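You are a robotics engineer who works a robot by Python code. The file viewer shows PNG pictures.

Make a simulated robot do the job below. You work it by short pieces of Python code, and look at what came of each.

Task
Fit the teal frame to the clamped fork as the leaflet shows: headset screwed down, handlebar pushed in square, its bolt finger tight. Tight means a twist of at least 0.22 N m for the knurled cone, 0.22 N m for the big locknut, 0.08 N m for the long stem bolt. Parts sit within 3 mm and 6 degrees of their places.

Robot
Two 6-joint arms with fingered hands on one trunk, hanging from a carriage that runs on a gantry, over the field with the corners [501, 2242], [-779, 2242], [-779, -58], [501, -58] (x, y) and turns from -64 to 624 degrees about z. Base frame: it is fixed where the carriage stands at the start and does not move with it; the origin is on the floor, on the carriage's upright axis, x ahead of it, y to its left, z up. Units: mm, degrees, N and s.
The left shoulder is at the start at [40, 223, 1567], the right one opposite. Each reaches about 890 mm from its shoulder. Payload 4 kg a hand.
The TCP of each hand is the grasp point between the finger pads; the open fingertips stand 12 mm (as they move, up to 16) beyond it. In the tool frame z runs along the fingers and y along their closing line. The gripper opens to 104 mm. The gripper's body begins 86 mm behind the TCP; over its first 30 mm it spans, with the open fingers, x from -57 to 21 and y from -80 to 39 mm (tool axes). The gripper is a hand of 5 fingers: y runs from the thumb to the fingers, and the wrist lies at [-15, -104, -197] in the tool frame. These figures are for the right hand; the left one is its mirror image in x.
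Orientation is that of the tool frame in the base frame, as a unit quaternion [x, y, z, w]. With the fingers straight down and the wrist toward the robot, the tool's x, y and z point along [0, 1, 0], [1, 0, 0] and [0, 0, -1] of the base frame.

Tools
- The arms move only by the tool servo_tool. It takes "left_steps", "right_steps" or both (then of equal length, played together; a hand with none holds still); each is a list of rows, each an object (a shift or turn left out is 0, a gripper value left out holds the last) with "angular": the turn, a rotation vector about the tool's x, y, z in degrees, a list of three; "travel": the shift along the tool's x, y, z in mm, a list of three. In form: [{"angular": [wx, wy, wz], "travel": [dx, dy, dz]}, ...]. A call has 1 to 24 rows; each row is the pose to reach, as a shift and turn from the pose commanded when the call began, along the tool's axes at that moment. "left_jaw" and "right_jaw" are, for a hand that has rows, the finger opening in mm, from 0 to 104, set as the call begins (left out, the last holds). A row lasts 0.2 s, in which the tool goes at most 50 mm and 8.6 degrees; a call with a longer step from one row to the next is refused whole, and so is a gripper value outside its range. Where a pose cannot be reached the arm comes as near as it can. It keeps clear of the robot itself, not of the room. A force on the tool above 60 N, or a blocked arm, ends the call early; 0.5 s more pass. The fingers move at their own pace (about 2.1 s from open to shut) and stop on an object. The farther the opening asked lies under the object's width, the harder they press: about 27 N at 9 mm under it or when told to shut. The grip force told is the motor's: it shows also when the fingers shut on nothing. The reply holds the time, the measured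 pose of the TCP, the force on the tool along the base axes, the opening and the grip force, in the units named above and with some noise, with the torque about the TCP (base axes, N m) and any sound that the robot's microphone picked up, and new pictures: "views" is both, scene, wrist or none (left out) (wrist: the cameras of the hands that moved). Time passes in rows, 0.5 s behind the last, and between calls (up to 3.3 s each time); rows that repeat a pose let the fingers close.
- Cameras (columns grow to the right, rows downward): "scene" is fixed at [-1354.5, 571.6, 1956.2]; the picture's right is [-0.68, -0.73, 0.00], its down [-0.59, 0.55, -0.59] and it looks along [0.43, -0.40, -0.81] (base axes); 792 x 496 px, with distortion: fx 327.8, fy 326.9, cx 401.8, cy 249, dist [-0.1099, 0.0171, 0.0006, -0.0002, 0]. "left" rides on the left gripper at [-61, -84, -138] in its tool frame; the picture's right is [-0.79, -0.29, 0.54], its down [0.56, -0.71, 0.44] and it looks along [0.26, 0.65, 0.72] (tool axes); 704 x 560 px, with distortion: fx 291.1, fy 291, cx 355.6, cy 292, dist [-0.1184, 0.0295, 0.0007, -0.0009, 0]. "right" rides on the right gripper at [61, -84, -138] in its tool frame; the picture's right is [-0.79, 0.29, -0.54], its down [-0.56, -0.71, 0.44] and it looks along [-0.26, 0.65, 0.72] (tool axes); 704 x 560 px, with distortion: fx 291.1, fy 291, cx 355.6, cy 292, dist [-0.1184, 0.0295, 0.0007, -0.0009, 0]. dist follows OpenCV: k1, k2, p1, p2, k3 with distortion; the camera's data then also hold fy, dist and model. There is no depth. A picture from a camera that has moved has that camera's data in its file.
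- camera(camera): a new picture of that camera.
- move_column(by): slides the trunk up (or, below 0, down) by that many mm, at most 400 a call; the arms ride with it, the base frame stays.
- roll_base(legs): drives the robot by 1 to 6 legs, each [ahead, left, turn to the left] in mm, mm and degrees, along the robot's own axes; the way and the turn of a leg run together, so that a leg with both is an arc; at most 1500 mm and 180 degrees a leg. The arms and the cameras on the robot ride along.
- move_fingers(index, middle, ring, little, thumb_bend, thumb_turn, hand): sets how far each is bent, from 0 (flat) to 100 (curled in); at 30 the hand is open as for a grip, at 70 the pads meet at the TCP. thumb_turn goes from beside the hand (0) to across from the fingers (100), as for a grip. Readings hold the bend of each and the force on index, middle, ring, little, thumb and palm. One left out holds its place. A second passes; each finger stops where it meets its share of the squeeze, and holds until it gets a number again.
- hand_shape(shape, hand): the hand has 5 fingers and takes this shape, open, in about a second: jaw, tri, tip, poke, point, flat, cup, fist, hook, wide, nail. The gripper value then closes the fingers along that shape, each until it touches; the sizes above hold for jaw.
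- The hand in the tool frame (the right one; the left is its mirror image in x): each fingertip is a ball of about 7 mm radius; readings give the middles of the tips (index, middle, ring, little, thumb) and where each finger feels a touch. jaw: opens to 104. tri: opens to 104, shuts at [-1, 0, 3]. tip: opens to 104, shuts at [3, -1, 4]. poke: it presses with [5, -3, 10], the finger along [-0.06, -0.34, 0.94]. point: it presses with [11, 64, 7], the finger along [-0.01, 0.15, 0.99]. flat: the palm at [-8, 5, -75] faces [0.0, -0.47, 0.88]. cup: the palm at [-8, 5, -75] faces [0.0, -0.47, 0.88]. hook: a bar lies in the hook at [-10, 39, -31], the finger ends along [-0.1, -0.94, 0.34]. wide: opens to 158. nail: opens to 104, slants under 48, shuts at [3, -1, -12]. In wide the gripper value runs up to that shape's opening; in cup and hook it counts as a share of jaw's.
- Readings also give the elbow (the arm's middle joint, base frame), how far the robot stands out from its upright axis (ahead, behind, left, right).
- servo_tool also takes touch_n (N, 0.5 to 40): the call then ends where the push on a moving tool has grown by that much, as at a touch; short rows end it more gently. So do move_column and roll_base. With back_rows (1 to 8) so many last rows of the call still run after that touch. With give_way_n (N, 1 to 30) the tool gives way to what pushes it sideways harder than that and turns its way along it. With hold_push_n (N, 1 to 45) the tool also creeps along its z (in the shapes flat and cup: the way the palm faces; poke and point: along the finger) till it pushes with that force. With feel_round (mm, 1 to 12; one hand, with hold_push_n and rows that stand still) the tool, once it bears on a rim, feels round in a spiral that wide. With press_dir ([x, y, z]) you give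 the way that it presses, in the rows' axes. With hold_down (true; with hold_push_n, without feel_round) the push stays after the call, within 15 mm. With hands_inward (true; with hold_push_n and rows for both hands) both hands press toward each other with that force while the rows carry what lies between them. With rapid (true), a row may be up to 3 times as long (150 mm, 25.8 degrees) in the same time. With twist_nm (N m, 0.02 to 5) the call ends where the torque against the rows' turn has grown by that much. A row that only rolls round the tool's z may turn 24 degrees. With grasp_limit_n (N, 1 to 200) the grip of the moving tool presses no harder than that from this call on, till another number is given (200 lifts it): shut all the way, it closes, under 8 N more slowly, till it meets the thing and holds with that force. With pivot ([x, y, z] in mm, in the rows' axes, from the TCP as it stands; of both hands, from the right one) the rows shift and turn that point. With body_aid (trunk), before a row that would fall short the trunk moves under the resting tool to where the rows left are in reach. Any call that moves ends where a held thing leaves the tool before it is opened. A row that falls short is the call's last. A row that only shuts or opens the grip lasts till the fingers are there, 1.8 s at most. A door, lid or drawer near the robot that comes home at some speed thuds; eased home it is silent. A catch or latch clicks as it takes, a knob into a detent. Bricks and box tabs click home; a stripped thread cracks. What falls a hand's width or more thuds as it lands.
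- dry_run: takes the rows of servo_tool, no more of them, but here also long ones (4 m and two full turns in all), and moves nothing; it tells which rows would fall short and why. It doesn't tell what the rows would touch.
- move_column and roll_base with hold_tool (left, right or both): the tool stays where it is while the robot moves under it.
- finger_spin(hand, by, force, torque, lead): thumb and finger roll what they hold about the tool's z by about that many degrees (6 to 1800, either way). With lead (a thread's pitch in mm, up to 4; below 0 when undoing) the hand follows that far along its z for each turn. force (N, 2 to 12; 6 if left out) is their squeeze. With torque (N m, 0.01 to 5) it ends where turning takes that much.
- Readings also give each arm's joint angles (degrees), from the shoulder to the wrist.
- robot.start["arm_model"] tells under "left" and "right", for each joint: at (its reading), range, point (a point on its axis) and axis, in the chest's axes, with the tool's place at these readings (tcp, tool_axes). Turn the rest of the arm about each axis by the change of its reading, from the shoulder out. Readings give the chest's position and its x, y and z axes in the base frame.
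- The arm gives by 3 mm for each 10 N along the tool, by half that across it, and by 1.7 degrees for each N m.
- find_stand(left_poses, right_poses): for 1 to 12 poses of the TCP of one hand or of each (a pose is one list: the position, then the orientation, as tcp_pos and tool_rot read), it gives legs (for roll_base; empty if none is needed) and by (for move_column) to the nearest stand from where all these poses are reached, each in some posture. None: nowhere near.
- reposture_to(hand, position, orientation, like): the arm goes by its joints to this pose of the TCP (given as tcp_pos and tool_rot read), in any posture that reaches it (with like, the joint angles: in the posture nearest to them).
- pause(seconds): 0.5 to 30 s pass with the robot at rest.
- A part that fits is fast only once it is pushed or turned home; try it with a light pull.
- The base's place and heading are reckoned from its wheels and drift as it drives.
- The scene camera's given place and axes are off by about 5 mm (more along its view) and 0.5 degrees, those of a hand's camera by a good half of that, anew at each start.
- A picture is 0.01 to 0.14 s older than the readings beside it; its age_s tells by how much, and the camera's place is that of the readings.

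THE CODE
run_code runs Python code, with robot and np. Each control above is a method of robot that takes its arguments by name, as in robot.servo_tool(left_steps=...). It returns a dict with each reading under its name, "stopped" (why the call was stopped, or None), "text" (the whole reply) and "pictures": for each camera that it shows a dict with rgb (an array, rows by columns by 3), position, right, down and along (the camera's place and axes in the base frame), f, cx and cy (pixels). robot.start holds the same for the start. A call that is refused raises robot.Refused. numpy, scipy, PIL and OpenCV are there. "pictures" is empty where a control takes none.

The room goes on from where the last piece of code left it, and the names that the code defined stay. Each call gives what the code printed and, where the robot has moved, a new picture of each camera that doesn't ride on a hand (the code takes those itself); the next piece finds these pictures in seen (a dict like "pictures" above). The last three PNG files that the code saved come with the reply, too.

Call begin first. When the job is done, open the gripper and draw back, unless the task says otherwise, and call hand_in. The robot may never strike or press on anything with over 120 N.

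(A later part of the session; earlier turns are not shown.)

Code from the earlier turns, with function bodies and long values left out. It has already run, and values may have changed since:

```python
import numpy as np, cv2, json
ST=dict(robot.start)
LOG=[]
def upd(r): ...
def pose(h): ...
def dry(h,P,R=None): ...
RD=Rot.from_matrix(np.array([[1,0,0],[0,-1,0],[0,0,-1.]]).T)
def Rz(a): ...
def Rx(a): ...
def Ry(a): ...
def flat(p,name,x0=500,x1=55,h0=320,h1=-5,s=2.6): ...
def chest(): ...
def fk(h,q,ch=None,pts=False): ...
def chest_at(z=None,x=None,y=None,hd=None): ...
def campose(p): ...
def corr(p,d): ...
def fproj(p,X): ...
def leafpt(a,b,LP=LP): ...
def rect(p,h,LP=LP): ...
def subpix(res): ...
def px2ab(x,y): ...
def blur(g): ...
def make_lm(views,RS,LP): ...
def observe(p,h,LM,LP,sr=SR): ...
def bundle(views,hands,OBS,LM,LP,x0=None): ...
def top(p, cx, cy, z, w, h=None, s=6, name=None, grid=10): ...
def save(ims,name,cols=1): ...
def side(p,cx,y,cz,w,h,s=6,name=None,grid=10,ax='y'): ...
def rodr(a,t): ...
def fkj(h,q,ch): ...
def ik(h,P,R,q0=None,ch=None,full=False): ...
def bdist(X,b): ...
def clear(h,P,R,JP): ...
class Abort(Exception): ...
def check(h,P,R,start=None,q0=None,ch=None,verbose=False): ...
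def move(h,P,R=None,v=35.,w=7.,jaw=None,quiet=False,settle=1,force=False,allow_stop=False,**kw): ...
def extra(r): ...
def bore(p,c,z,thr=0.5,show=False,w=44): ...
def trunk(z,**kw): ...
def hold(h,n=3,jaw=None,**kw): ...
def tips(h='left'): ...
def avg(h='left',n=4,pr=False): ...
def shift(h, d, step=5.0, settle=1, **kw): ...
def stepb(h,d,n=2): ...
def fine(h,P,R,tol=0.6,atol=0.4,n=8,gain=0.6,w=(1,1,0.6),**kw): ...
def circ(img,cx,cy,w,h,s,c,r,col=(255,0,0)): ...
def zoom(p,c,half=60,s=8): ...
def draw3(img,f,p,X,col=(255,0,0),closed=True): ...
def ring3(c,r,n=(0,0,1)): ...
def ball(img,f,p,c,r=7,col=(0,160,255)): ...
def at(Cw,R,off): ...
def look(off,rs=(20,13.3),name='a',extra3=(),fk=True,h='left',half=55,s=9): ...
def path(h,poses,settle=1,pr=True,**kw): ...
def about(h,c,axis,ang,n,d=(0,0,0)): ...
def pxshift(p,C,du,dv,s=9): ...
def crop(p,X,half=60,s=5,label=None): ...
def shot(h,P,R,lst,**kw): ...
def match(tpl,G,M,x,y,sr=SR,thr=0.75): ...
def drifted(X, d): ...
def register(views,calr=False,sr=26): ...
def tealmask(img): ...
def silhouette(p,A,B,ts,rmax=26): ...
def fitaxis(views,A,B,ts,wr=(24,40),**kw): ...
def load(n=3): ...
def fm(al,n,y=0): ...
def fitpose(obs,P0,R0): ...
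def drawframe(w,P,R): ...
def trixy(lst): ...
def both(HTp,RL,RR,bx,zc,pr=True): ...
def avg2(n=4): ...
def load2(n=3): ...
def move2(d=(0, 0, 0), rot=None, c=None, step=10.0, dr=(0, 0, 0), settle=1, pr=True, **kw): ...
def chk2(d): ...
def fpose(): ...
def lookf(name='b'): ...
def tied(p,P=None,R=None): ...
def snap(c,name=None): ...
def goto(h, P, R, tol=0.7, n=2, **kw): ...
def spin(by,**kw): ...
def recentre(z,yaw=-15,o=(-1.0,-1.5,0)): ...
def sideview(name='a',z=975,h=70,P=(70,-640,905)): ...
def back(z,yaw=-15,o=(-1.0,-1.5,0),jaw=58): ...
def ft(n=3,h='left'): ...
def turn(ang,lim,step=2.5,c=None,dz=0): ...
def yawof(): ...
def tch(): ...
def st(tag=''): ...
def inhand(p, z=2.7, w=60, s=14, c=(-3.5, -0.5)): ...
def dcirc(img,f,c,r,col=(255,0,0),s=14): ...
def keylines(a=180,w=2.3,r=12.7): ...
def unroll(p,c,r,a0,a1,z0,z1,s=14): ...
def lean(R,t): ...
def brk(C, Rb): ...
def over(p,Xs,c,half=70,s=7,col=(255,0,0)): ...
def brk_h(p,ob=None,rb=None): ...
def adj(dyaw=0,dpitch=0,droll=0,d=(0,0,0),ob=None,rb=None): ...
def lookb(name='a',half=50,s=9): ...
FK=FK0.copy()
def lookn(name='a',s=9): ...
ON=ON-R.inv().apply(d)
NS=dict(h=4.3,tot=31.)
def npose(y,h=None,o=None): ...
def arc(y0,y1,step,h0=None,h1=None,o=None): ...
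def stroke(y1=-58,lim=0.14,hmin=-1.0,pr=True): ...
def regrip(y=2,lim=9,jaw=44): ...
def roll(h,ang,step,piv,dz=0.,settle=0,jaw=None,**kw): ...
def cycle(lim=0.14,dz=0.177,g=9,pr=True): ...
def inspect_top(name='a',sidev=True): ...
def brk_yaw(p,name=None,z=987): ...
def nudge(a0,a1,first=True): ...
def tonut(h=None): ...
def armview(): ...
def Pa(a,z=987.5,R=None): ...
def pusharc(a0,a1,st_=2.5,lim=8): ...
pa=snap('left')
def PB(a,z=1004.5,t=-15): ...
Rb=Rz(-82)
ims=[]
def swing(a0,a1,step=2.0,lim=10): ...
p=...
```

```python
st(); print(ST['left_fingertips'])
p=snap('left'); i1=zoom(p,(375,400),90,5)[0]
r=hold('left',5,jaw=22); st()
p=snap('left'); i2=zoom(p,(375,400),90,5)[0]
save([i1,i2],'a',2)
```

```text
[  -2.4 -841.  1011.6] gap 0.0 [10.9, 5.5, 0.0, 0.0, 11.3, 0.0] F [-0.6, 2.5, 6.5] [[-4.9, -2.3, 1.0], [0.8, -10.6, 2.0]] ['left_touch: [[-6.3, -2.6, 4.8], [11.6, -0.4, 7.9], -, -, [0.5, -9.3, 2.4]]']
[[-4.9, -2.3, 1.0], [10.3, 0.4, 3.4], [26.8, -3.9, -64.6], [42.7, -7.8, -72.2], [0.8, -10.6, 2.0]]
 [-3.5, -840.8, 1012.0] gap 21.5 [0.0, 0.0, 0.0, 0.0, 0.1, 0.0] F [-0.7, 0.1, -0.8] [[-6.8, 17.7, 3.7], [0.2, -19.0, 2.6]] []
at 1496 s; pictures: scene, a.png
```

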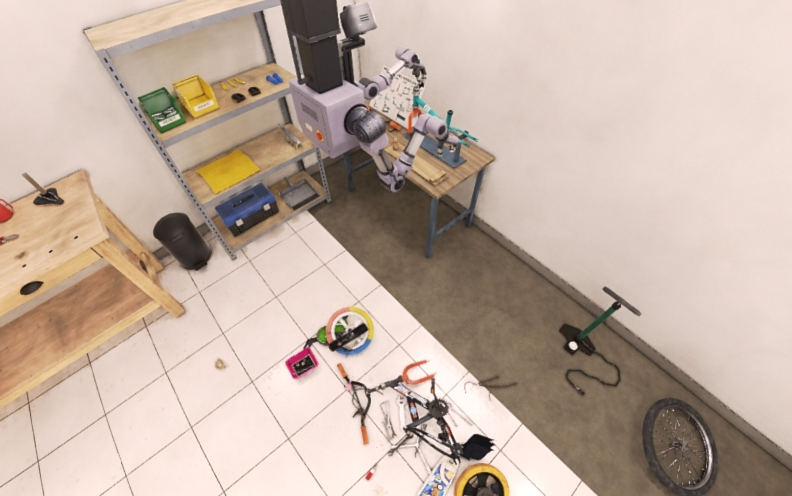

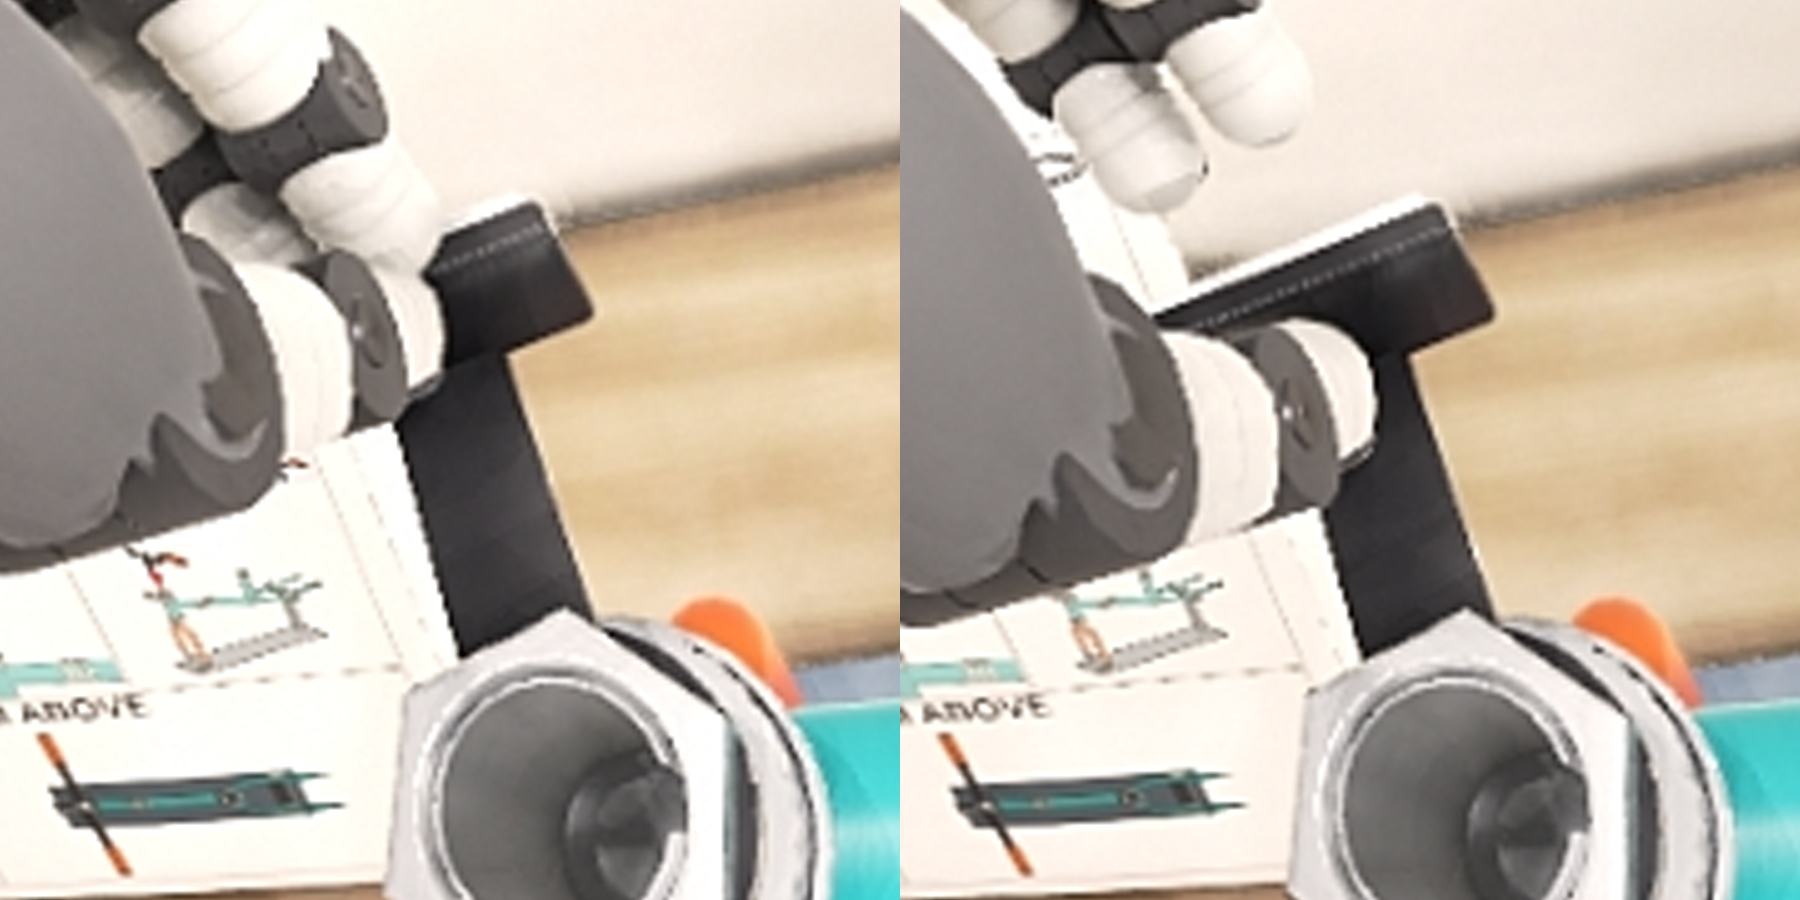

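```python
def PB(a,z=1001.5,t=-15):
    R=lean(Rz(a+90)*RD,t); return at(np.r_[(FK+Rz(a).apply([55.3,0,0]))[:2],z],R,[1,-1,0]),R
move('left',*PB(-77,1003),quiet=True,v=3,touch_n=3,settle=2,allow_stop=True)
goto('left',*PB(-77),touch_n=3); st()
r=hold('left',6,jaw=0,grasp_limit_n=12); st()
ims=[]
for a0,a1 in ((-77,-62),(-62,-46),(-46,-30)):
    r=swing(a0,a1); print(tch()); p=snap('left'); ims.append(top(p,-5,-795,988,120,120,s=5,grid=10))
    if r['stopped']: break
save(ims,'a',len(ims))
```

```text
goto [  -7.1 -836.8 1000.7] err [ 0.5 -1.3  1. ] 0.27
 [  -7.1 -836.8 1000.7] gap 21.6 [0.0, 0.0, 0.1, 0.0, 0.0, 0.1] F [-0.4, 0.5, 0.2] [[-6.8, 17.7, 3.7], [0.2, -19.0, 2.6]] []
 [-7.5, -837.6, 1000.7] gap 0.7 [5.2, 6.2, 0.1, 0.0, 12.1, 0.0] F [-0.9, 1.0, 0.4] [[-6.5, 8.1, 4.1], [0.1, -9.9, 2.0]] ['left_touch: [[-5.7, 3.0, 4.9], [10.2, 3.5, 4.6], -, -, [0.1, -5.0, 2.9]]']
left [0.7, -835.0, 1004.4] F=[1.4, 1.8, 2.7] T=[-0.04, -0.04, -0.02] gap=0.3 ff=[3.7, 6.5, 0.0, 0.0, 11.9, 0.1] stop=stopped in row 7 (left hand): the force on the tool changed by as much as was asked; the commanded pose now lies on the row's line, as far along as the tool got []
['left_touch: [[-4.5, 0.6, 2.9], [12.4, 3.3, 9.0], -, -, [1.8, -4.9, 3.1]]']
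at 1503 s; pictures: scene, a.png
```

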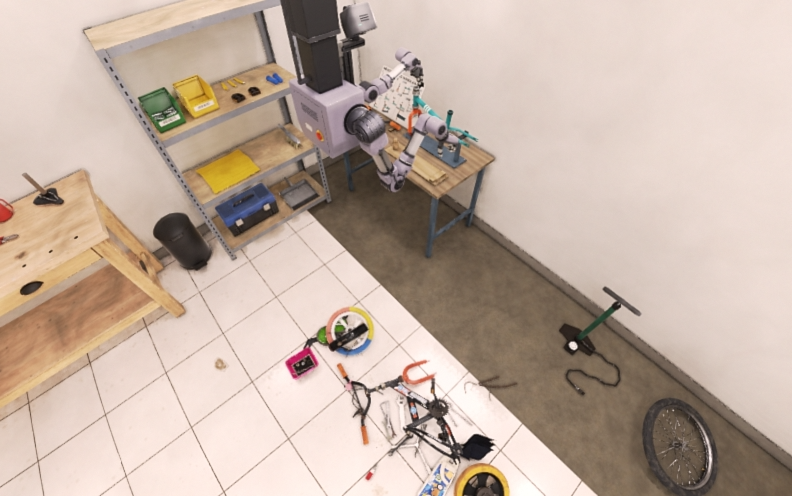

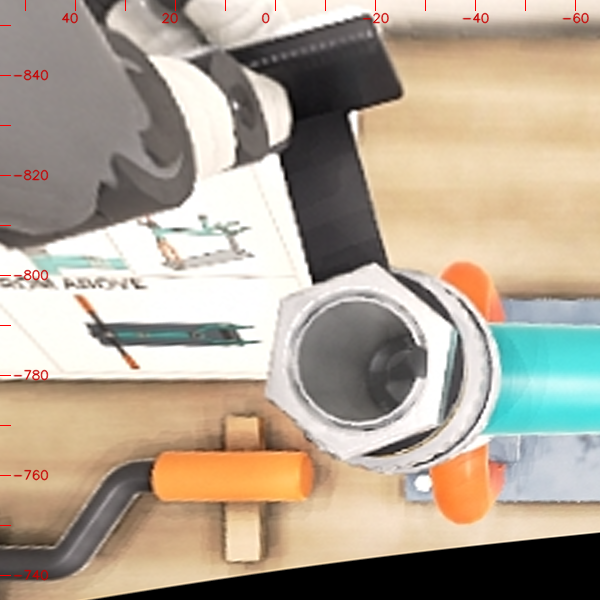

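```python
r=hold('left',4,jaw=22)
goto('left',*PB(-77.5,1001.5),touch_n=3,n=3); B0=ft(4)
p=snap('left'); Rb=Rz(-77.5); i0=over(p,brk(np.r_[FK[:2],988.5],Rb),FK+Rb.apply([35,0,-5]),80,5)
r=hold('left',6,jaw=0,grasp_limit_n=12); st()
a=-77.5
def rd(a):
    d=ft(2)-B0; P=pose('left')[0]; Tz=d[5]+np.cross((P-FK)/1000,d[:3])[2]
    print('a %.1f'%a,'pos',Rz(-a).apply(P-FK).round(1),'F(rad,tan,z)',Rz(-a).apply(d[:3]).round(1),'Taxis %.3f'%Tz,ST['left_finger forces'],ST['left_finger_gap'],tch()); return Rz(-a).apply(d[:3])
rd(a)
for i in range(5):
    path('left',about('left',FK,[0,0,1],1.2,1),pr=False); a+=1.2; F=rd(a)
    if np.linalg.norm(F)>9: break
p=snap('left'); Rb=Rz(-77.5); i1=over(p,brk(np.r_[FK[:2],988.5],Rb),FK+Rb.apply([35,0,-5]),80,5)
save([i0,i1],'a',2)
```

```text
goto [  -6.9 -837.9 1001.9] err [-0.1 -0.2 -0.2] 0.38
 [-7.3, -839.3, 1000.6] gap 3.8 [5.3, 4.4, 0.1, 0.0, 11.3, 0.1] F [0.0, 2.0, -0.1] [[-5.5, 7.0, 3.6], [1.3, -11.1, 2.8]] ['left_touch: [[-5.0, 2.1, 3.6], [9.5, 1.9, 3.4], -, -, [0.8, -4.8, 3.1]]']
a -77.5 pos [57.3 -1.4  0.1] F(rad,tan,z) [-2.1  0.9  0.4] Taxis 0.023 [5.2, 4.4, 0.1, 0.1, 11.3, 0.0] 3.4 ['left_touch: [[-5.7, 3.1, 3.5], [9.6, 1.5, 2.7], -, -, [1.5, -5.5, 2.8]]']
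a -76.3 pos [57.1 -1.   2.2] F(rad,tan,z) [-2.6 -0.8  2.5] Taxis -0.072 [3.4, 3.9, 0.1, 0.1, 9.5, 0.0] 2.7 ['left_touch: [[-6.4, 2.2, 3.2], [5.8, 1.5, 7.7], -, -, [-0.6, -5.8, 1.6]]']
a -75.1 pos [56.7 -1.5  2.5] F(rad,tan,z) [-3.  -0.5  3.5] Taxis -0.044 [2.9, 4.0, 0.0, 0.1, 9.6, 0.0] 3.0 ['left_touch: [[-5.8, 1.8, 2.5], [8.5, 2.8, 8.0], -, -, [-0.1, -5.6, 1.8]]']
a -73.9 pos [55.1 -0.8  1.7] F(rad,tan,z) [-2.4 -0.5  5. ] Taxis -0.074 [3.1, 4.2, 0.0, 0.1, 9.7, 0.0] 3.3 ['left_touch: [[-5.9, 2.3, 2.9], [11.4, 2.6, 7.6], -, -, [-0.2, -6.6, 1.6]]']
a -72.7 pos [56.5 -2.   1.4] F(rad,tan,z) [-3.1 -0.3  4. ] Taxis -0.071 [2.9, 4.3, 0.0, 0.0, 9.7, 0.0] 3.2 ['left_touch: [[-6.2, 1.8, 3.5], [12.5, 1.2, 7.2], -, -, [0.3, -5.5, 1.9]]']
a -71.5 pos [55.9 -1.3  1.9] F(rad,tan,z) [-2.8 -0.4  4.3] Taxis -0.053 [2.7, 4.3, 0.1, 0.0, 9.6, 0.0] 3.2 ['left_touch: [[-6.7, 0.7, 1.7], [14.4, 1.2, 8.5], -, -, [0.7, -5.8, 1.8]]']
at 1521 s; pictures: scene, a.png
```

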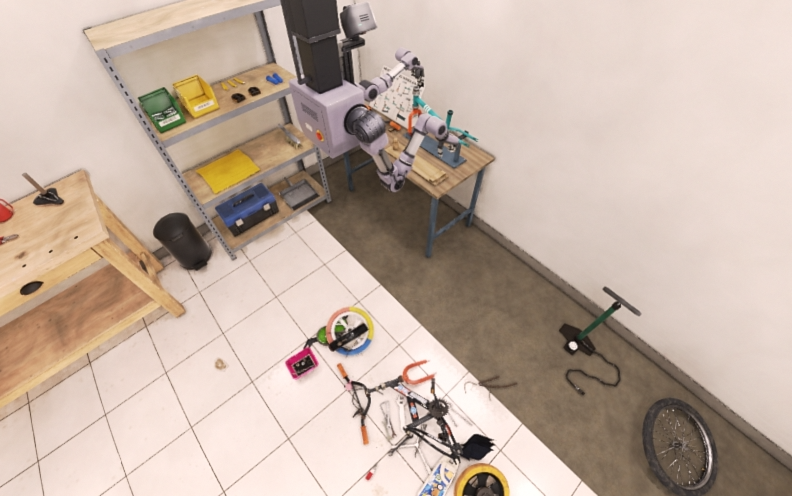

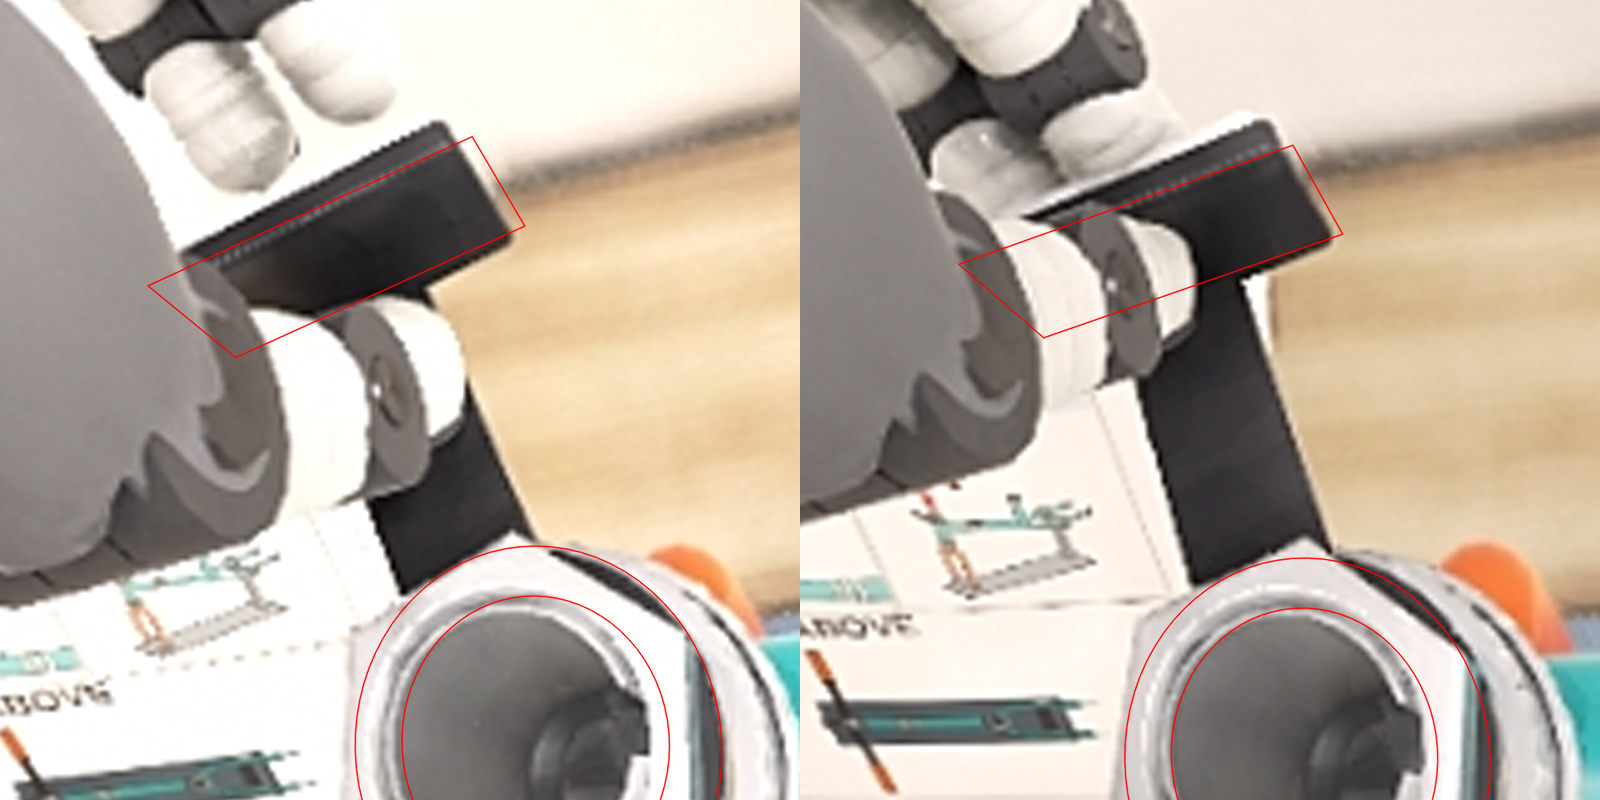

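```python
p=snap('left'); i1=zoom(p,(365,365),60,7)[0]; print(ST['left_fingertips'],ST['left_bend'])
r=hold('left',4,jaw=22); p=snap('left'); i2=zoom(p,(365,365),60,7)[0]; rd(a)
r=hold('left',6,jaw=0,grasp_limit_n=12); p=snap('left'); i3=zoom(p,(365,365),60,7)[0]; rd(a); print(ST['left_fingertips'],ST['left_bend'])
save([i1,i2,i3],'a',2)
```

```text
[[ -6.2   3.1   1.6]
 [ 10.2   4.3   1.6]
 [ 27.   -4.7 -66. ]
 [ 42.2  -7.1 -71.1]
 [  1.3  -8.6   2.1]] [71.0, 71.0, 100.0, 100.0, 68.0, 100.0]
a -71.5 pos [55.6 -1.2  2.2] F(rad,tan,z) [0.6 0.6 0.4] Taxis 0.007 [0.0, 0.1, 0.0, 0.0, 0.0, 0.0] 21.6 []
a -71.5 pos [54.7 -0.5  1.9] F(rad,tan,z) [-2.8 -0.8  1. ] Taxis -0.064 [4.9, 5.8, 0.1, 0.0, 12.9, 0.0] 1.6 ['left_touch: [[-5.3, 1.6, 3.5], [9.8, 3.2, 4.1], -, -, [-0.4, -4.7, 3.6]]']
[[ -6.7   7.    4.6]
 [ 10.8   7.9   4. ]
 [ 26.5  -4.8 -66.5]
 [ 42.9  -8.  -69.9]
 [ -0.2 -10.2   2. ]] [70.0, 70.0, 100.0, 100.0, 69.0, 100.0]
at 1528 s; pictures: scene, a.png
```

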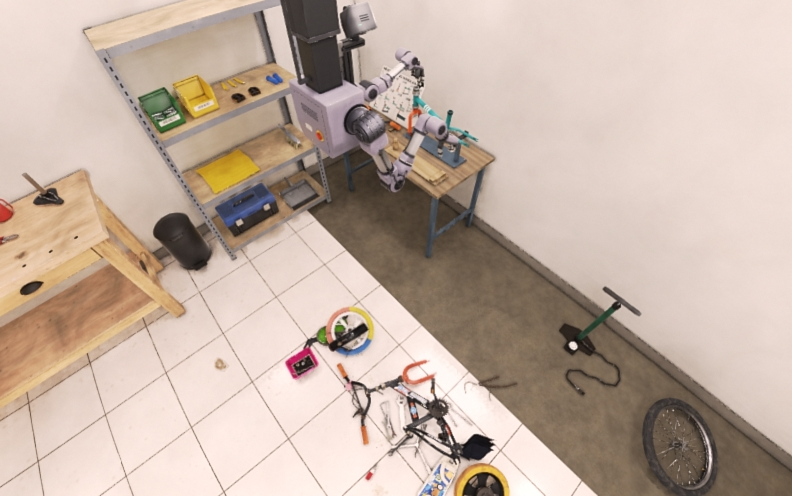

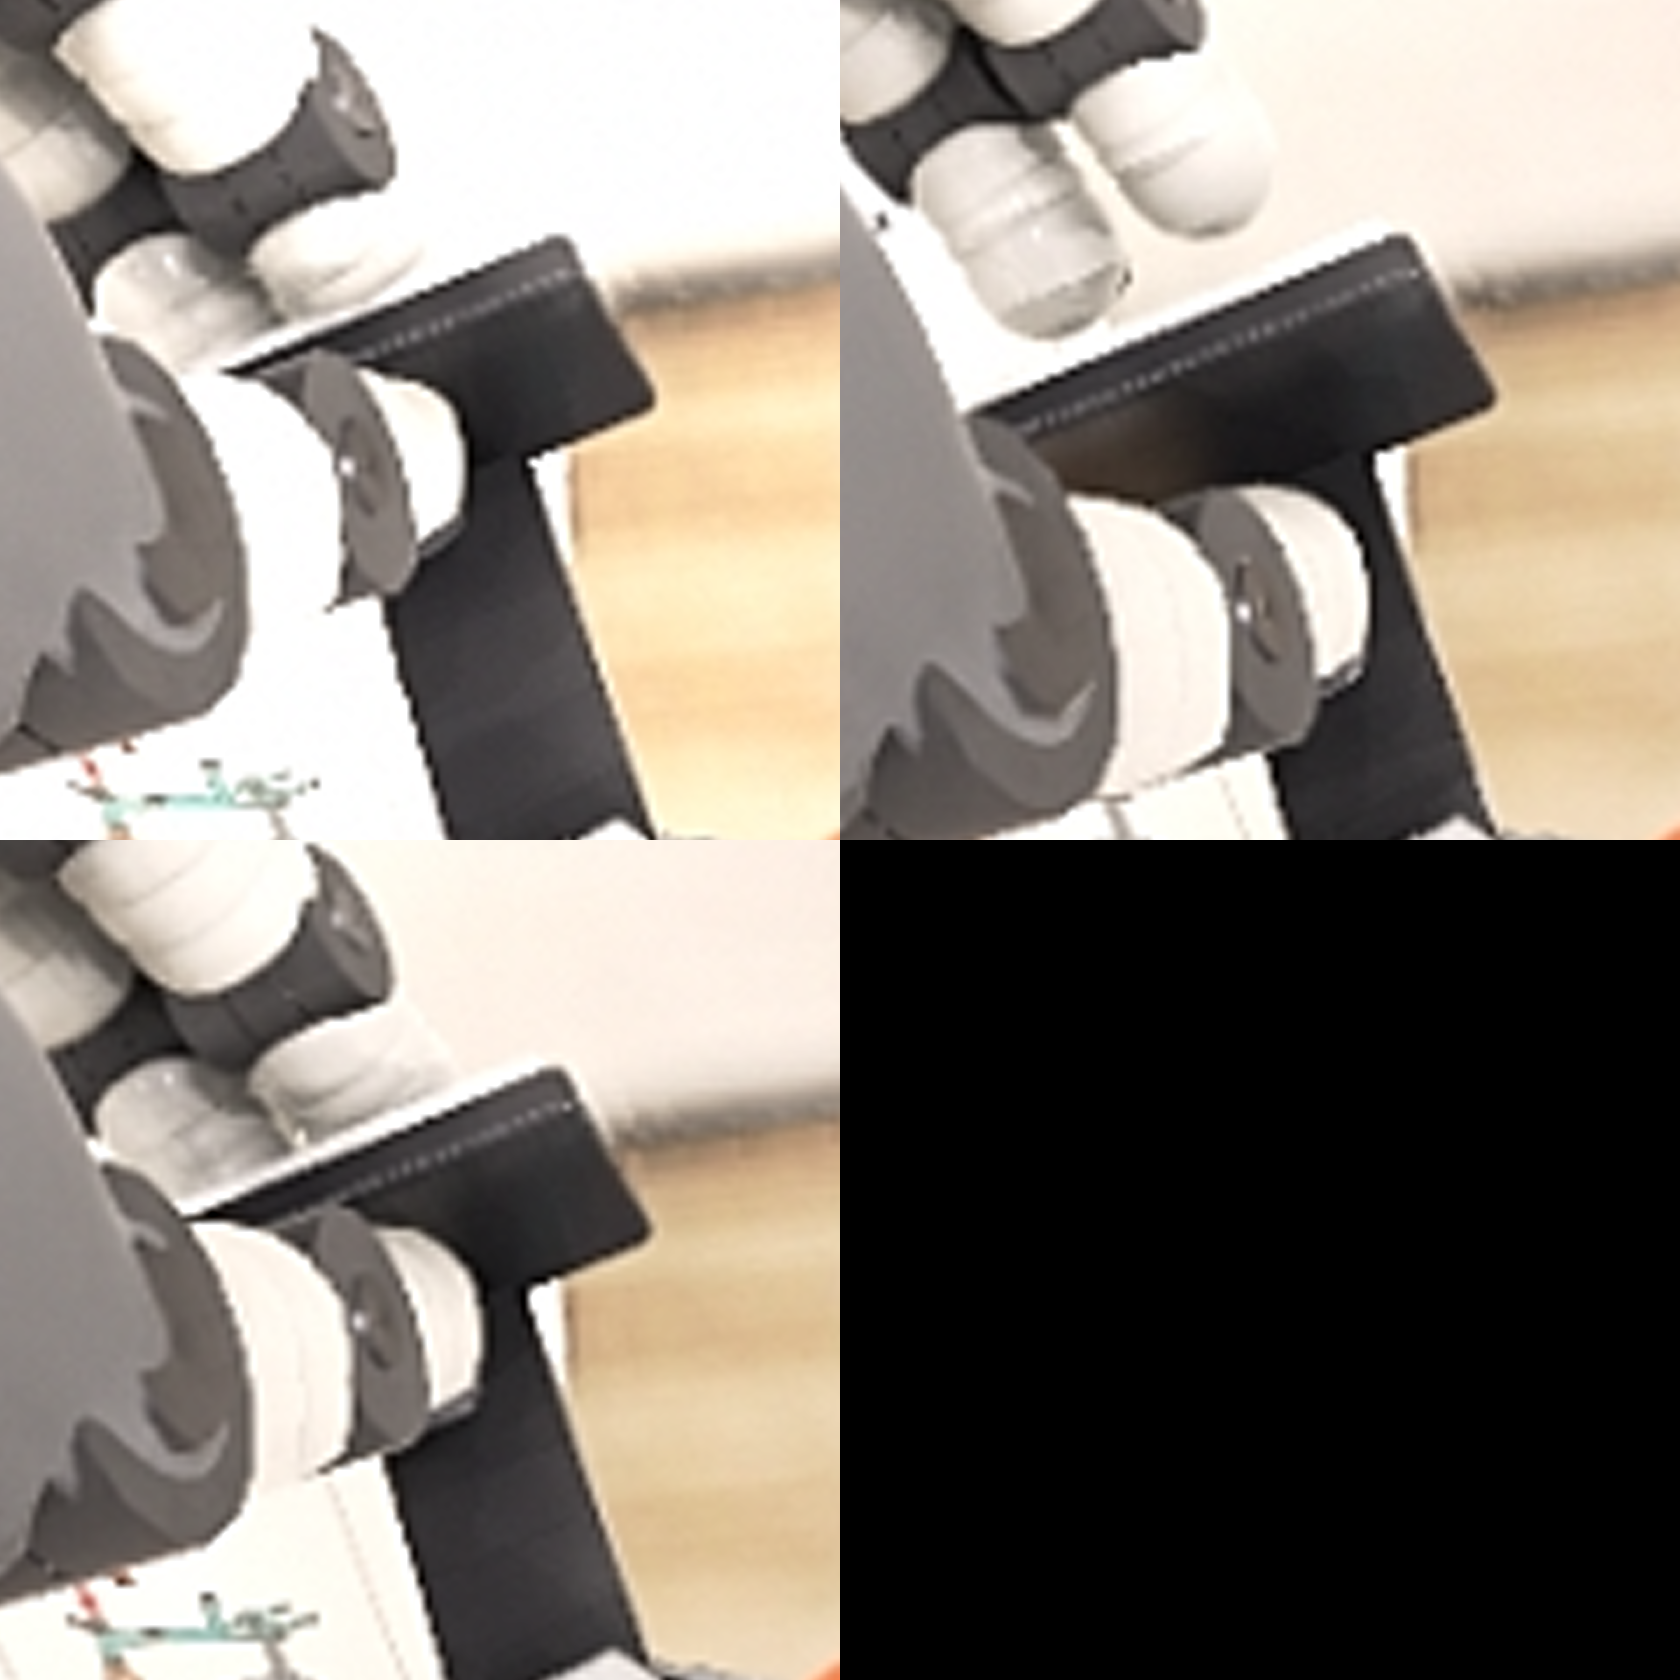

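```python
r=hold('left',4,jaw=22)
r=shift('left',[0,0,45],step=5,touch_n=5)
move('left',[35,-745,1075],RD,quiet=True,settle=2)
r=upd(robot.hand_shape(shape='tip',hand='left')); hold('left',6,jaw=44,grasp_limit_n=9)
pa=snap('left'); save([top(pa,-10,-800,988,120,120,s=7,grid=10),top(pa,-10,-800,999.5,120,120,s=7,grid=10)],'a',2)
```

```text
left [-0.8, -837.3, 1046.4] F=[0.4, 0.5, 0.6] T=[0.01, -0.04, 0.01] gap=20.6 ff=[0.0, 0.0, 0.0, 0.1, 0.0, 0.0] stop=None []
at 1537 s; pictures: scene, a.png
```

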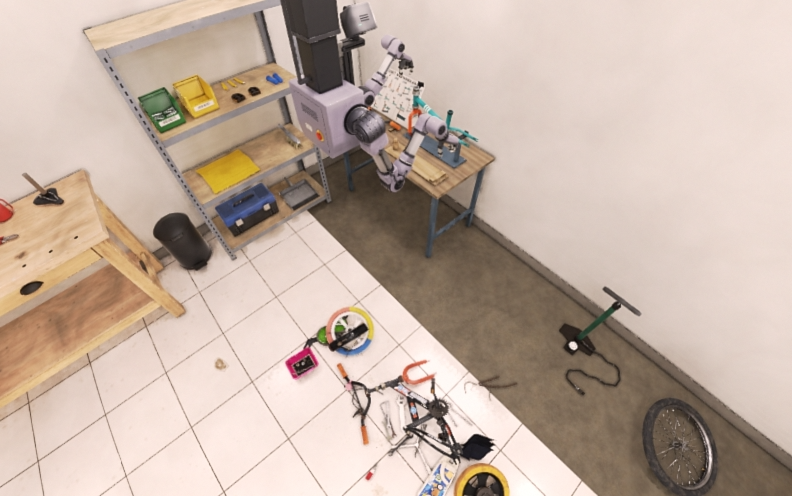

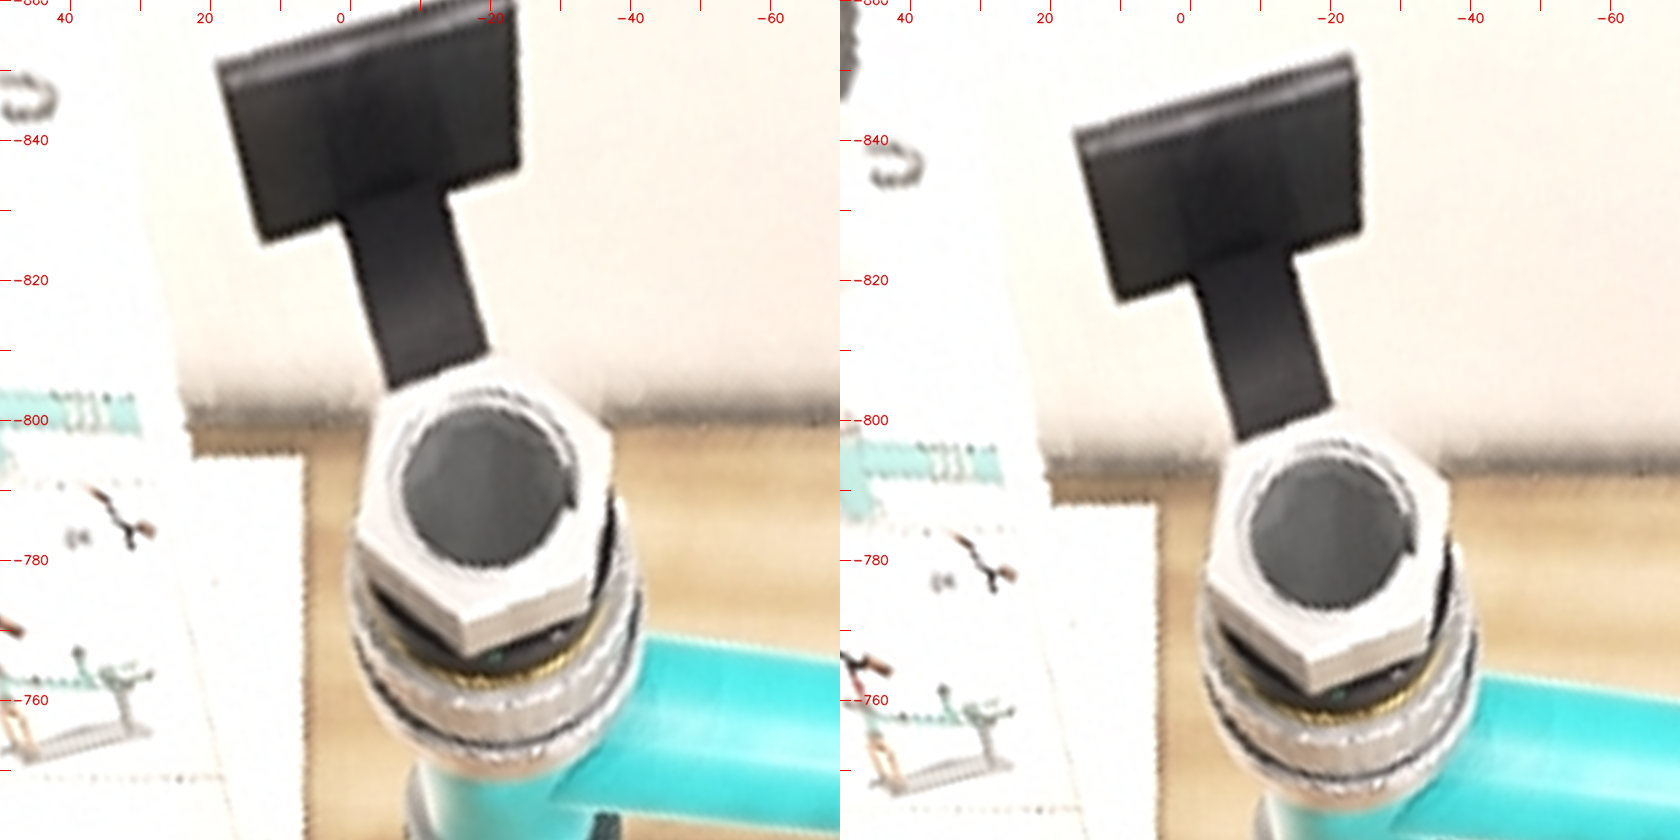

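```python
NS['h']=0.3
Pn,Rn=npose(-29)
move('left',Pn+[0,0,45],Rn,quiet=True)
move('left',Pn+[0,0,3],Rn,v=6,quiet=True,touch_n=3)
goto('left',Pn,Rn,n=3,touch_n=3); B0=ft(4)
def wide(): 
    p=snap('left'); return top(p,-10,-795,988,120,120,s=5,grid=10)
ims=[wide()]
r=hold('left',4,jaw=15,grasp_limit_n=9); st()
r=roll('left',-31,4,ON,dz=-0.1,settle=1,twist_nm=0.25); st('turned'); print(yawof(),ft(2)-B0,r['stopped'])
hold('left',2,jaw=44); ims.append(wide())
save(ims,'a',2)
```

```text
goto [ -14.1 -786.4  998.9] err [-0.2  0.6  0.4] 0.38
 [-14.7, -786.5, 997.8] gap 28.5 [7.3, 0.0, 0.1, 0.1, 7.3, 0.0] F [-0.8, -0.2, -0.3] [[-7.0, 20.5, 4.2], [-0.8, -22.1, 3.0]] ['left_touch: [[-5.8, 15.2, 3.8], -, -, -, [-0.6, -16.3, 3.3]]']
turned [-14.2, -783.5, 1002.1] gap 20.7 [0.0, 0.0, 0.0, 0.0, 0.1, 0.0] F [-5.1, 3.4, 13.8] [[-6.8, 15.8, 3.7], [1.2, -19.0, 2.9]] []
1.8332877403065009 [-1.5  0.9  3.4 -0.   0.  -0. ] None
at 1552 s; pictures: scene, a.png
```

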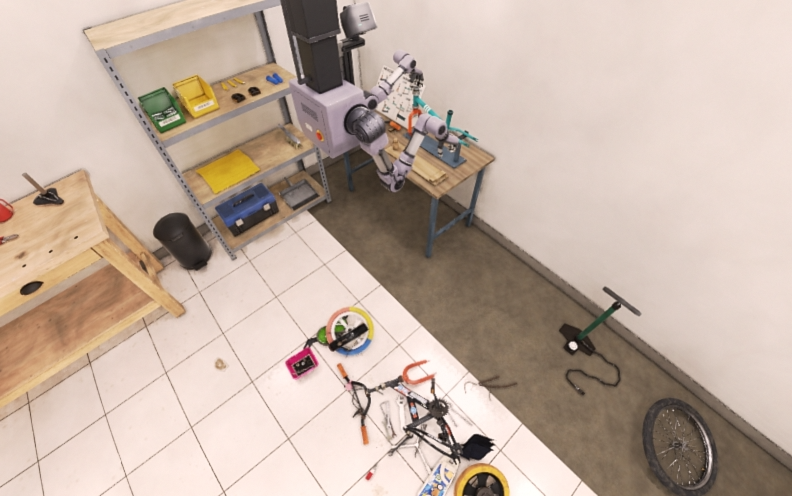

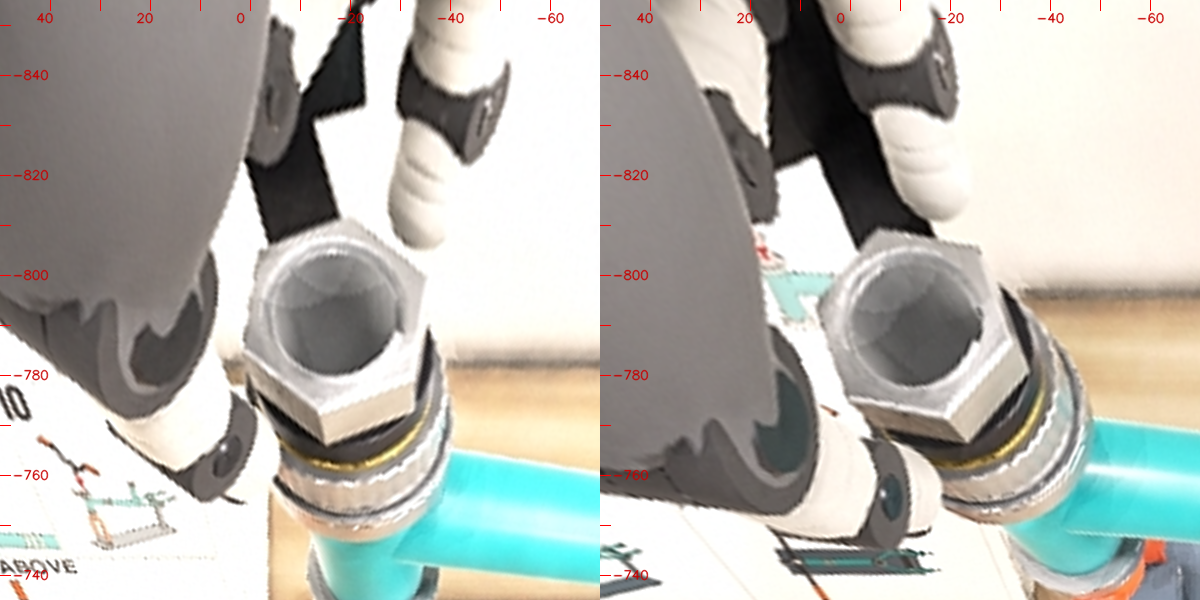

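```python
for L in LOG[-6:]:
    t=L['text'] if isinstance(L,dict) else L
    print('\n'.join(l for l in t.split('\n') if not any(k in l for k in ['right_','chest axes','stands','trunk','elbow','shape','robot x']))); print()
```

```text
clock: 1545.3
left_tcp_pos: [-14.5, -786.7, 998.1]
left_tool_rot: [0.969, -0.247, 0.002, 0.001]
left_ft_force: [0.2, 0.6, 0.3]
left_mean force: [-0.02, -0.2, 0.26]
left_wrist_torque: [0.0, 0.01, -0.02]
left_finger_gap: 44.0
left_gripper_force: 0.2
left_bend: [54.0, 93.0, 95.0, 96.0, 53.0, 100.0]
left_finger forces: [0.1, 0.1, 0.0, 0.0, 0.0, 0.1]
left_fingertips: [[-7.9, 27.9, 3.8], [9.6, -4.0, -46.6], [25.3, -7.0, -55.7], [41.6, -10.3, -60.6], [0.1, -30.1, 2.4]]
left_joint angles: [60.5, 0.5, 0.0, 59.0, 17.1, -86.2, -25.0]
chest position: [-237.5, -55.0, 1231.2]
stops so far: 1

clock: 1547.2
left_tcp_pos: [-14.7, -786.5, 997.8]
left_tool_rot: [0.969, -0.247, 0.001, 0.0]
left_ft_force: [-0.8, -0.2, -0.3]
left_mean force: [-0.23, 0.45, 0.13]
left_wrist_torque: [-0.03, -0.03, 0.06]
left_finger_gap: 28.5
left_gripper_force: 9.0
left_bend: [60.0, 100.0, 100.0, 100.0, 59.0, 100.0]
left_finger forces: [7.3, 0.0, 0.1, 0.1, 7.3, 0.0]
left_fingertips: [[-7.0, 20.5, 4.2], [9.6, -3.8, -58.5], [26.8, -5.6, -65.6], [41.8, -8.0, -70.7], [-0.8, -22.1, 3.0]]
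left_touch: [[-5.8, 15.2, 3.8], -, -, -, [-0.6, -16.3, 3.3]]
left_joint angles: [60.4, 0.5, 0.0, 59.1, 17.1, -86.2, -25.0]
left joints allow a turn about the tool's z of: [30.0, -100.0]
chest position: [-237.6, -54.9, 1231.2]
stops so far: 1

clock: 1549.5
left_tcp_pos: [-14.2, -783.5, 1002.1]
left_tool_rot: [1.0, 0.016, -0.003, 0.005]
left_ft_force: [-5.1, 3.4, 13.8]
left_wrist_torque: [-0.35, 0.54, -0.05]
left_finger_gap: 20.7
left_gripper_force: 9.2
left_bend: [63.0, 100.0, 100.0, 100.0, 61.0, 100.0]
left_finger forces: [0.0, 0.0, 0.0, 0.0, 0.1, 0.0]
left_fingertips: [[-6.8, 15.8, 3.7], [10.5, -2.2, -58.9], [27.0, -4.3, -65.7], [42.8, -6.2, -70.8], [1.2, -19.0, 2.9]]
left_joint angles: [55.8, -5.5, 0.0, 64.9, -6.3, -83.3, 4.3]
left joints allow a turn about the tool's z of: [60.0, -70.0]
chest position: [-237.6, -55.2, 1231.2]
stops so far: 1

clock: 1550.0
left_tcp_pos: [-14.1, -783.5, 1001.9]
left_tool_rot: [1.0, 0.016, -0.001, 0.004]
left_ft_force: [-0.8, 0.6, 3.6]
left_mean force: [-1.16, 0.44, 3.12]
left_wrist_torque: [-0.03, 0.03, 0.0]
left_finger_gap: 19.7
left_gripper_force: 8.7
left_bend: [64.0, 100.0, 100.0, 100.0, 62.0, 100.0]
left_finger forces: [10.5, 0.0, 0.1, 0.0, 9.0, 0.1]
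left_fingertips: [[-7.1, 14.7, 4.1], [10.5, -2.2, -58.9], [27.0, -4.3, -65.7], [42.8, -6.2, -70.8], [2.1, -19.1, 3.0]]
left_touch: [[-7.3, 15.1, 6.3], -, -, -, [1.6, -17.6, 2.9]]
left_joint angles: [55.9, -5.6, 0.0, 64.7, -6.5, -83.3, 4.2]
chest position: [-237.7, -55.2, 1231.2]
stops so far: 1

clock: 1550.5
left_tcp_pos: [-14.1, -783.5, 1001.9]
left_tool_rot: [1.0, 0.016, -0.001, 0.004]
left_ft_force: [-1.8, 1.1, 3.8]
left_mean force: [-1.17, 0.26, 3.48]
left_wrist_torque: [-0.02, 0.04, -0.02]
left_finger_gap: 19.7
left_gripper_force: 9.4
left_bend: [64.0, 100.0, 100.0, 100.0, 62.0, 100.0]
left_finger forces: [10.7, 0.0, 0.1, 0.0, 9.0, 0.0]
left_fingertips: [[-7.1, 14.7, 4.1], [10.5, -2.2, -58.9], [27.0, -4.3, -65.7], [42.8, -6.2, -70.8], [2.1, -19.1, 3.0]]
left_touch: [[-6.4, 15.2, 5.6], -, -, -, [1.1, -17.4, 3.0]]
left_joint angles: [55.9, -5.6, 0.0, 64.7, -6.5, -83.3, 4.2]
chest position: [-237.7, -55.2, 1231.2]
stops so far: 1

clock: 1552.2
left_tcp_pos: [-14.0, -783.2, 1000.4]
left_tool_rot: [1.0, 0.016, -0.001, 0.003]
left_ft_force: [-0.5, -0.8, -0.3]
left_mean force: [-0.52, 0.06, 1.16]
left_wrist_torque: [-0.01, -0.02, -0.02]
left_finger_gap: 43.7
left_gripper_force: 0.1
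left_bend: [54.0, 93.0, 95.0, 96.0, 54.0, 100.0]
left_finger forces: [0.0, 0.0, 0.1, 0.0, 0.0, 0.0]
left_fingertips: [[-8.5, 27.8, 4.0], [10.4, -4.5, -47.3], [25.5, -6.7, -55.4], [42.1, -8.2, -61.8], [0.3, -30.1, 3.6]]
left_joint angles: [55.8, -5.5, 0.0, 64.6, -6.5, -83.2, 4.2]
left joints allow a turn about the tool's z of: [60.0, -70.0]
chest position: [-237.6, -55.0, 1231.2]
stops so far: 1
at 1552 s; pictures: none, as the robot has not moved
```

```python
roll('left',59,8,ON,settle=1)
NS['h']=0.8
goto('left',*npose(-58),n=3,touch_n=3); B0=ft(4)
ims=[wide()]
r=hold('left',6,jaw=15,grasp_limit_n=6); st('grip')
for i in range(8):
    r=roll('left',-7.5,2.5,ON,settle=0); st('%.0f Tz %.2f'%(yawof(),r['left_wrist_torque'][2]))
    if ST['left_finger_gap']<24.5: break
hold('left',3,jaw=44); ims.append(wide())
save(ims,'a',2)
```

```text
goto [ -15.1 -787.8 1000.1] err [-1.1  0.4 -0.3] 0.28
grip [-16.6, -786.1, 1000.6] gap 26.7 [6.0, 0.1, 0.0, 0.0, 4.8, 0.0] F [-1.4, -0.1, 0.1] [[-7.2, 20.9, 4.6], [0.1, -21.8, 2.8]] ['left_touch: [[-5.5, 16.7, 5.0], -, -, -, [-0.5, -14.7, 3.1]]']
-51 Tz 0.00 [-15.5, -788.4, 1000.8] gap 21.5 [3.9, 0.0, 0.0, 0.0, 4.9, 0.1] F [-1.1, 1.7, 2.3] [[-6.6, 17.2, 4.0], [1.2, -19.1, 3.5]] ['left_touch: [[-7.3, 14.5, 3.8], -, -, -, [0.8, -16.1, 4.1]]']
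at 1563 s; pictures: scene, a.png
```

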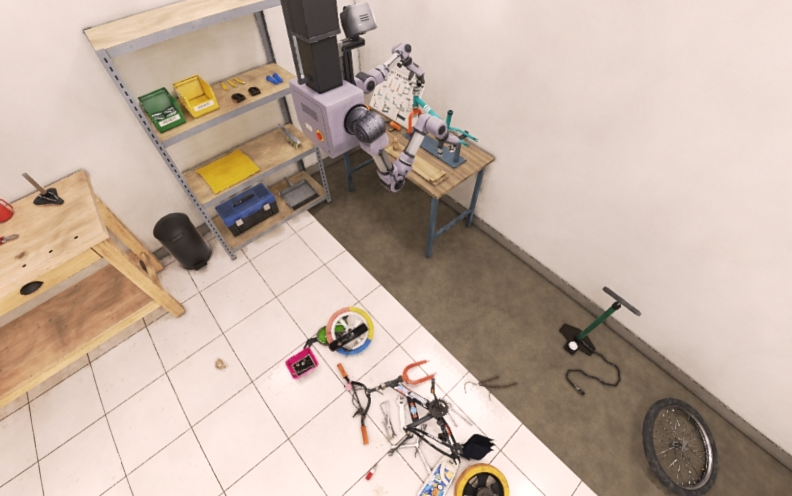

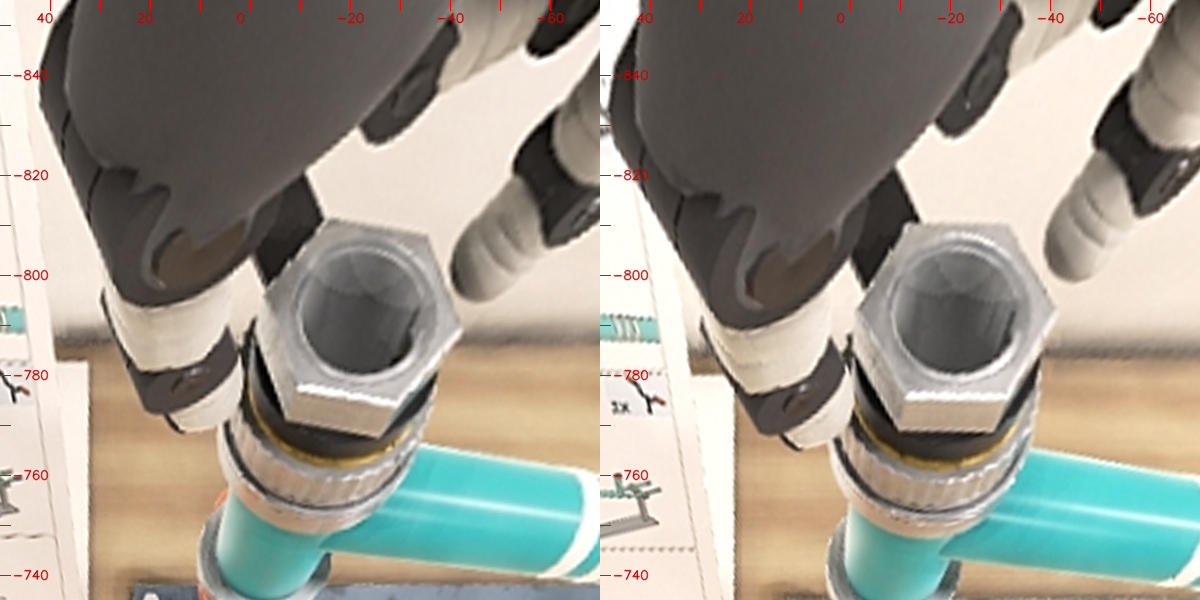

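```python
def st2(tag=''):
    T=np.array(ST['left_fingertips']); print(tag,ST['clock'],'z %.1f'%ST['left_tcp_pos'][2],'gap',ST['left_finger_gap'],'tipdist %.1f'%np.linalg.norm(T[0]-T[4]),ST['left_finger forces'][0],ST['left_finger forces'][4],'F',ST['left_ft_force'],'Tz',ST['left_wrist_torque'][2],tch())
NS['h']=0.0
goto('left',*npose(-51),n=2,touch_n=3)
r=hold('left',4,jaw=15,grasp_limit_n=6); st2('grip')
for i in range(3): hold('left',1); st2('rest')
p=snap('left'); i1=zoom(p,(365,365),60,7)[0]
r=roll('left',-3,1,ON); st2('turn')
for i in range(4): hold('left',1); st2('rest')
p=snap('left'); i2=zoom(p,(365,365),60,7)[0]
save([i1,i2],'a',2)
```

```text
goto [ -14.8 -787.   998.8] err [-0.9 -0.2  0.2] 0.28
grip 1566.3 z 998.7 gap 30.2 tipdist 42.1 5.4 4.2 F [-1.9, 0.1, -0.7] Tz 0.02 ['left_touch: [[-7.4, 16.2, 5.0], -, -, -, [-1.1, -15.6, 1.6]]']
rest 1566.6 z 998.7 gap 30.2 tipdist 42.1 5.5 4.2 F [-1.9, -0.4, -0.7] Tz 0.0 ['left_touch: [[-6.6, 15.6, 5.2], -, -, -, [-1.2, -16.3, 1.5]]']
rest 1566.9 z 998.7 gap 30.2 tipdist 42.1 5.6 4.2 F [-1.3, -0.7, 0.1] Tz 0.03 ['left_touch: [[-7.4, 16.7, 5.1], -, -, -, [-0.9, -16.2, 1.8]]']
rest 1567.2 z 998.7 gap 30.2 tipdist 42.1 5.4 4.2 F [-0.5, -0.7, -0.3] Tz -0.01 ['left_touch: [[-7.4, 16.0, 5.2], -, -, -, [-1.1, -15.9, 2.0]]']
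turn 1568.1 z 999.6 gap 29.8 tipdist 42.8 6.2 4.1 F [-1.2, -0.8, -0.1] Tz 0.02 ['left_touch: [[-6.6, 16.1, 4.4], -, -, -, [0.5, -15.3, 2.5]]']
rest 1568.4 z 999.5 gap 29.8 tipdist 42.8 6.0 4.5 F [-1.5, 1.2, 0.5] Tz -0.06 ['left_touch: [[-5.7, 15.7, 5.3], -, -, -, [-0.5, -14.8, 2.2]]']
rest 1568.6 z 999.5 gap 29.8 tipdist 42.8 5.8 4.3 F [-2.2, 0.7, -0.4] Tz -0.03 ['left_touch: [[-6.0, 16.0, 5.5], -, -, -, [-0.3, -15.4, 2.5]]']
rest 1569.1 z 999.5 gap 29.7 tipdist 42.8 5.8 4.4 F [-2.5, 0.7, 0.8] Tz -0.03 ['left_touch: [[-6.5, 15.9, 4.7], -, -, -, [0.4, -15.7, 2.3]]']
rest 1569.8 z 999.2 gap 24.6 tipdist 36.6 6.1 4.1 F [-0.7, 0.8, 1.8] Tz 0.04 ['left_touch: [[-7.4, 17.1, 7.7], -, -, -, [-1.3, -14.6, 3.3]]']
at 1570 s; pictures: scene, a.png
```

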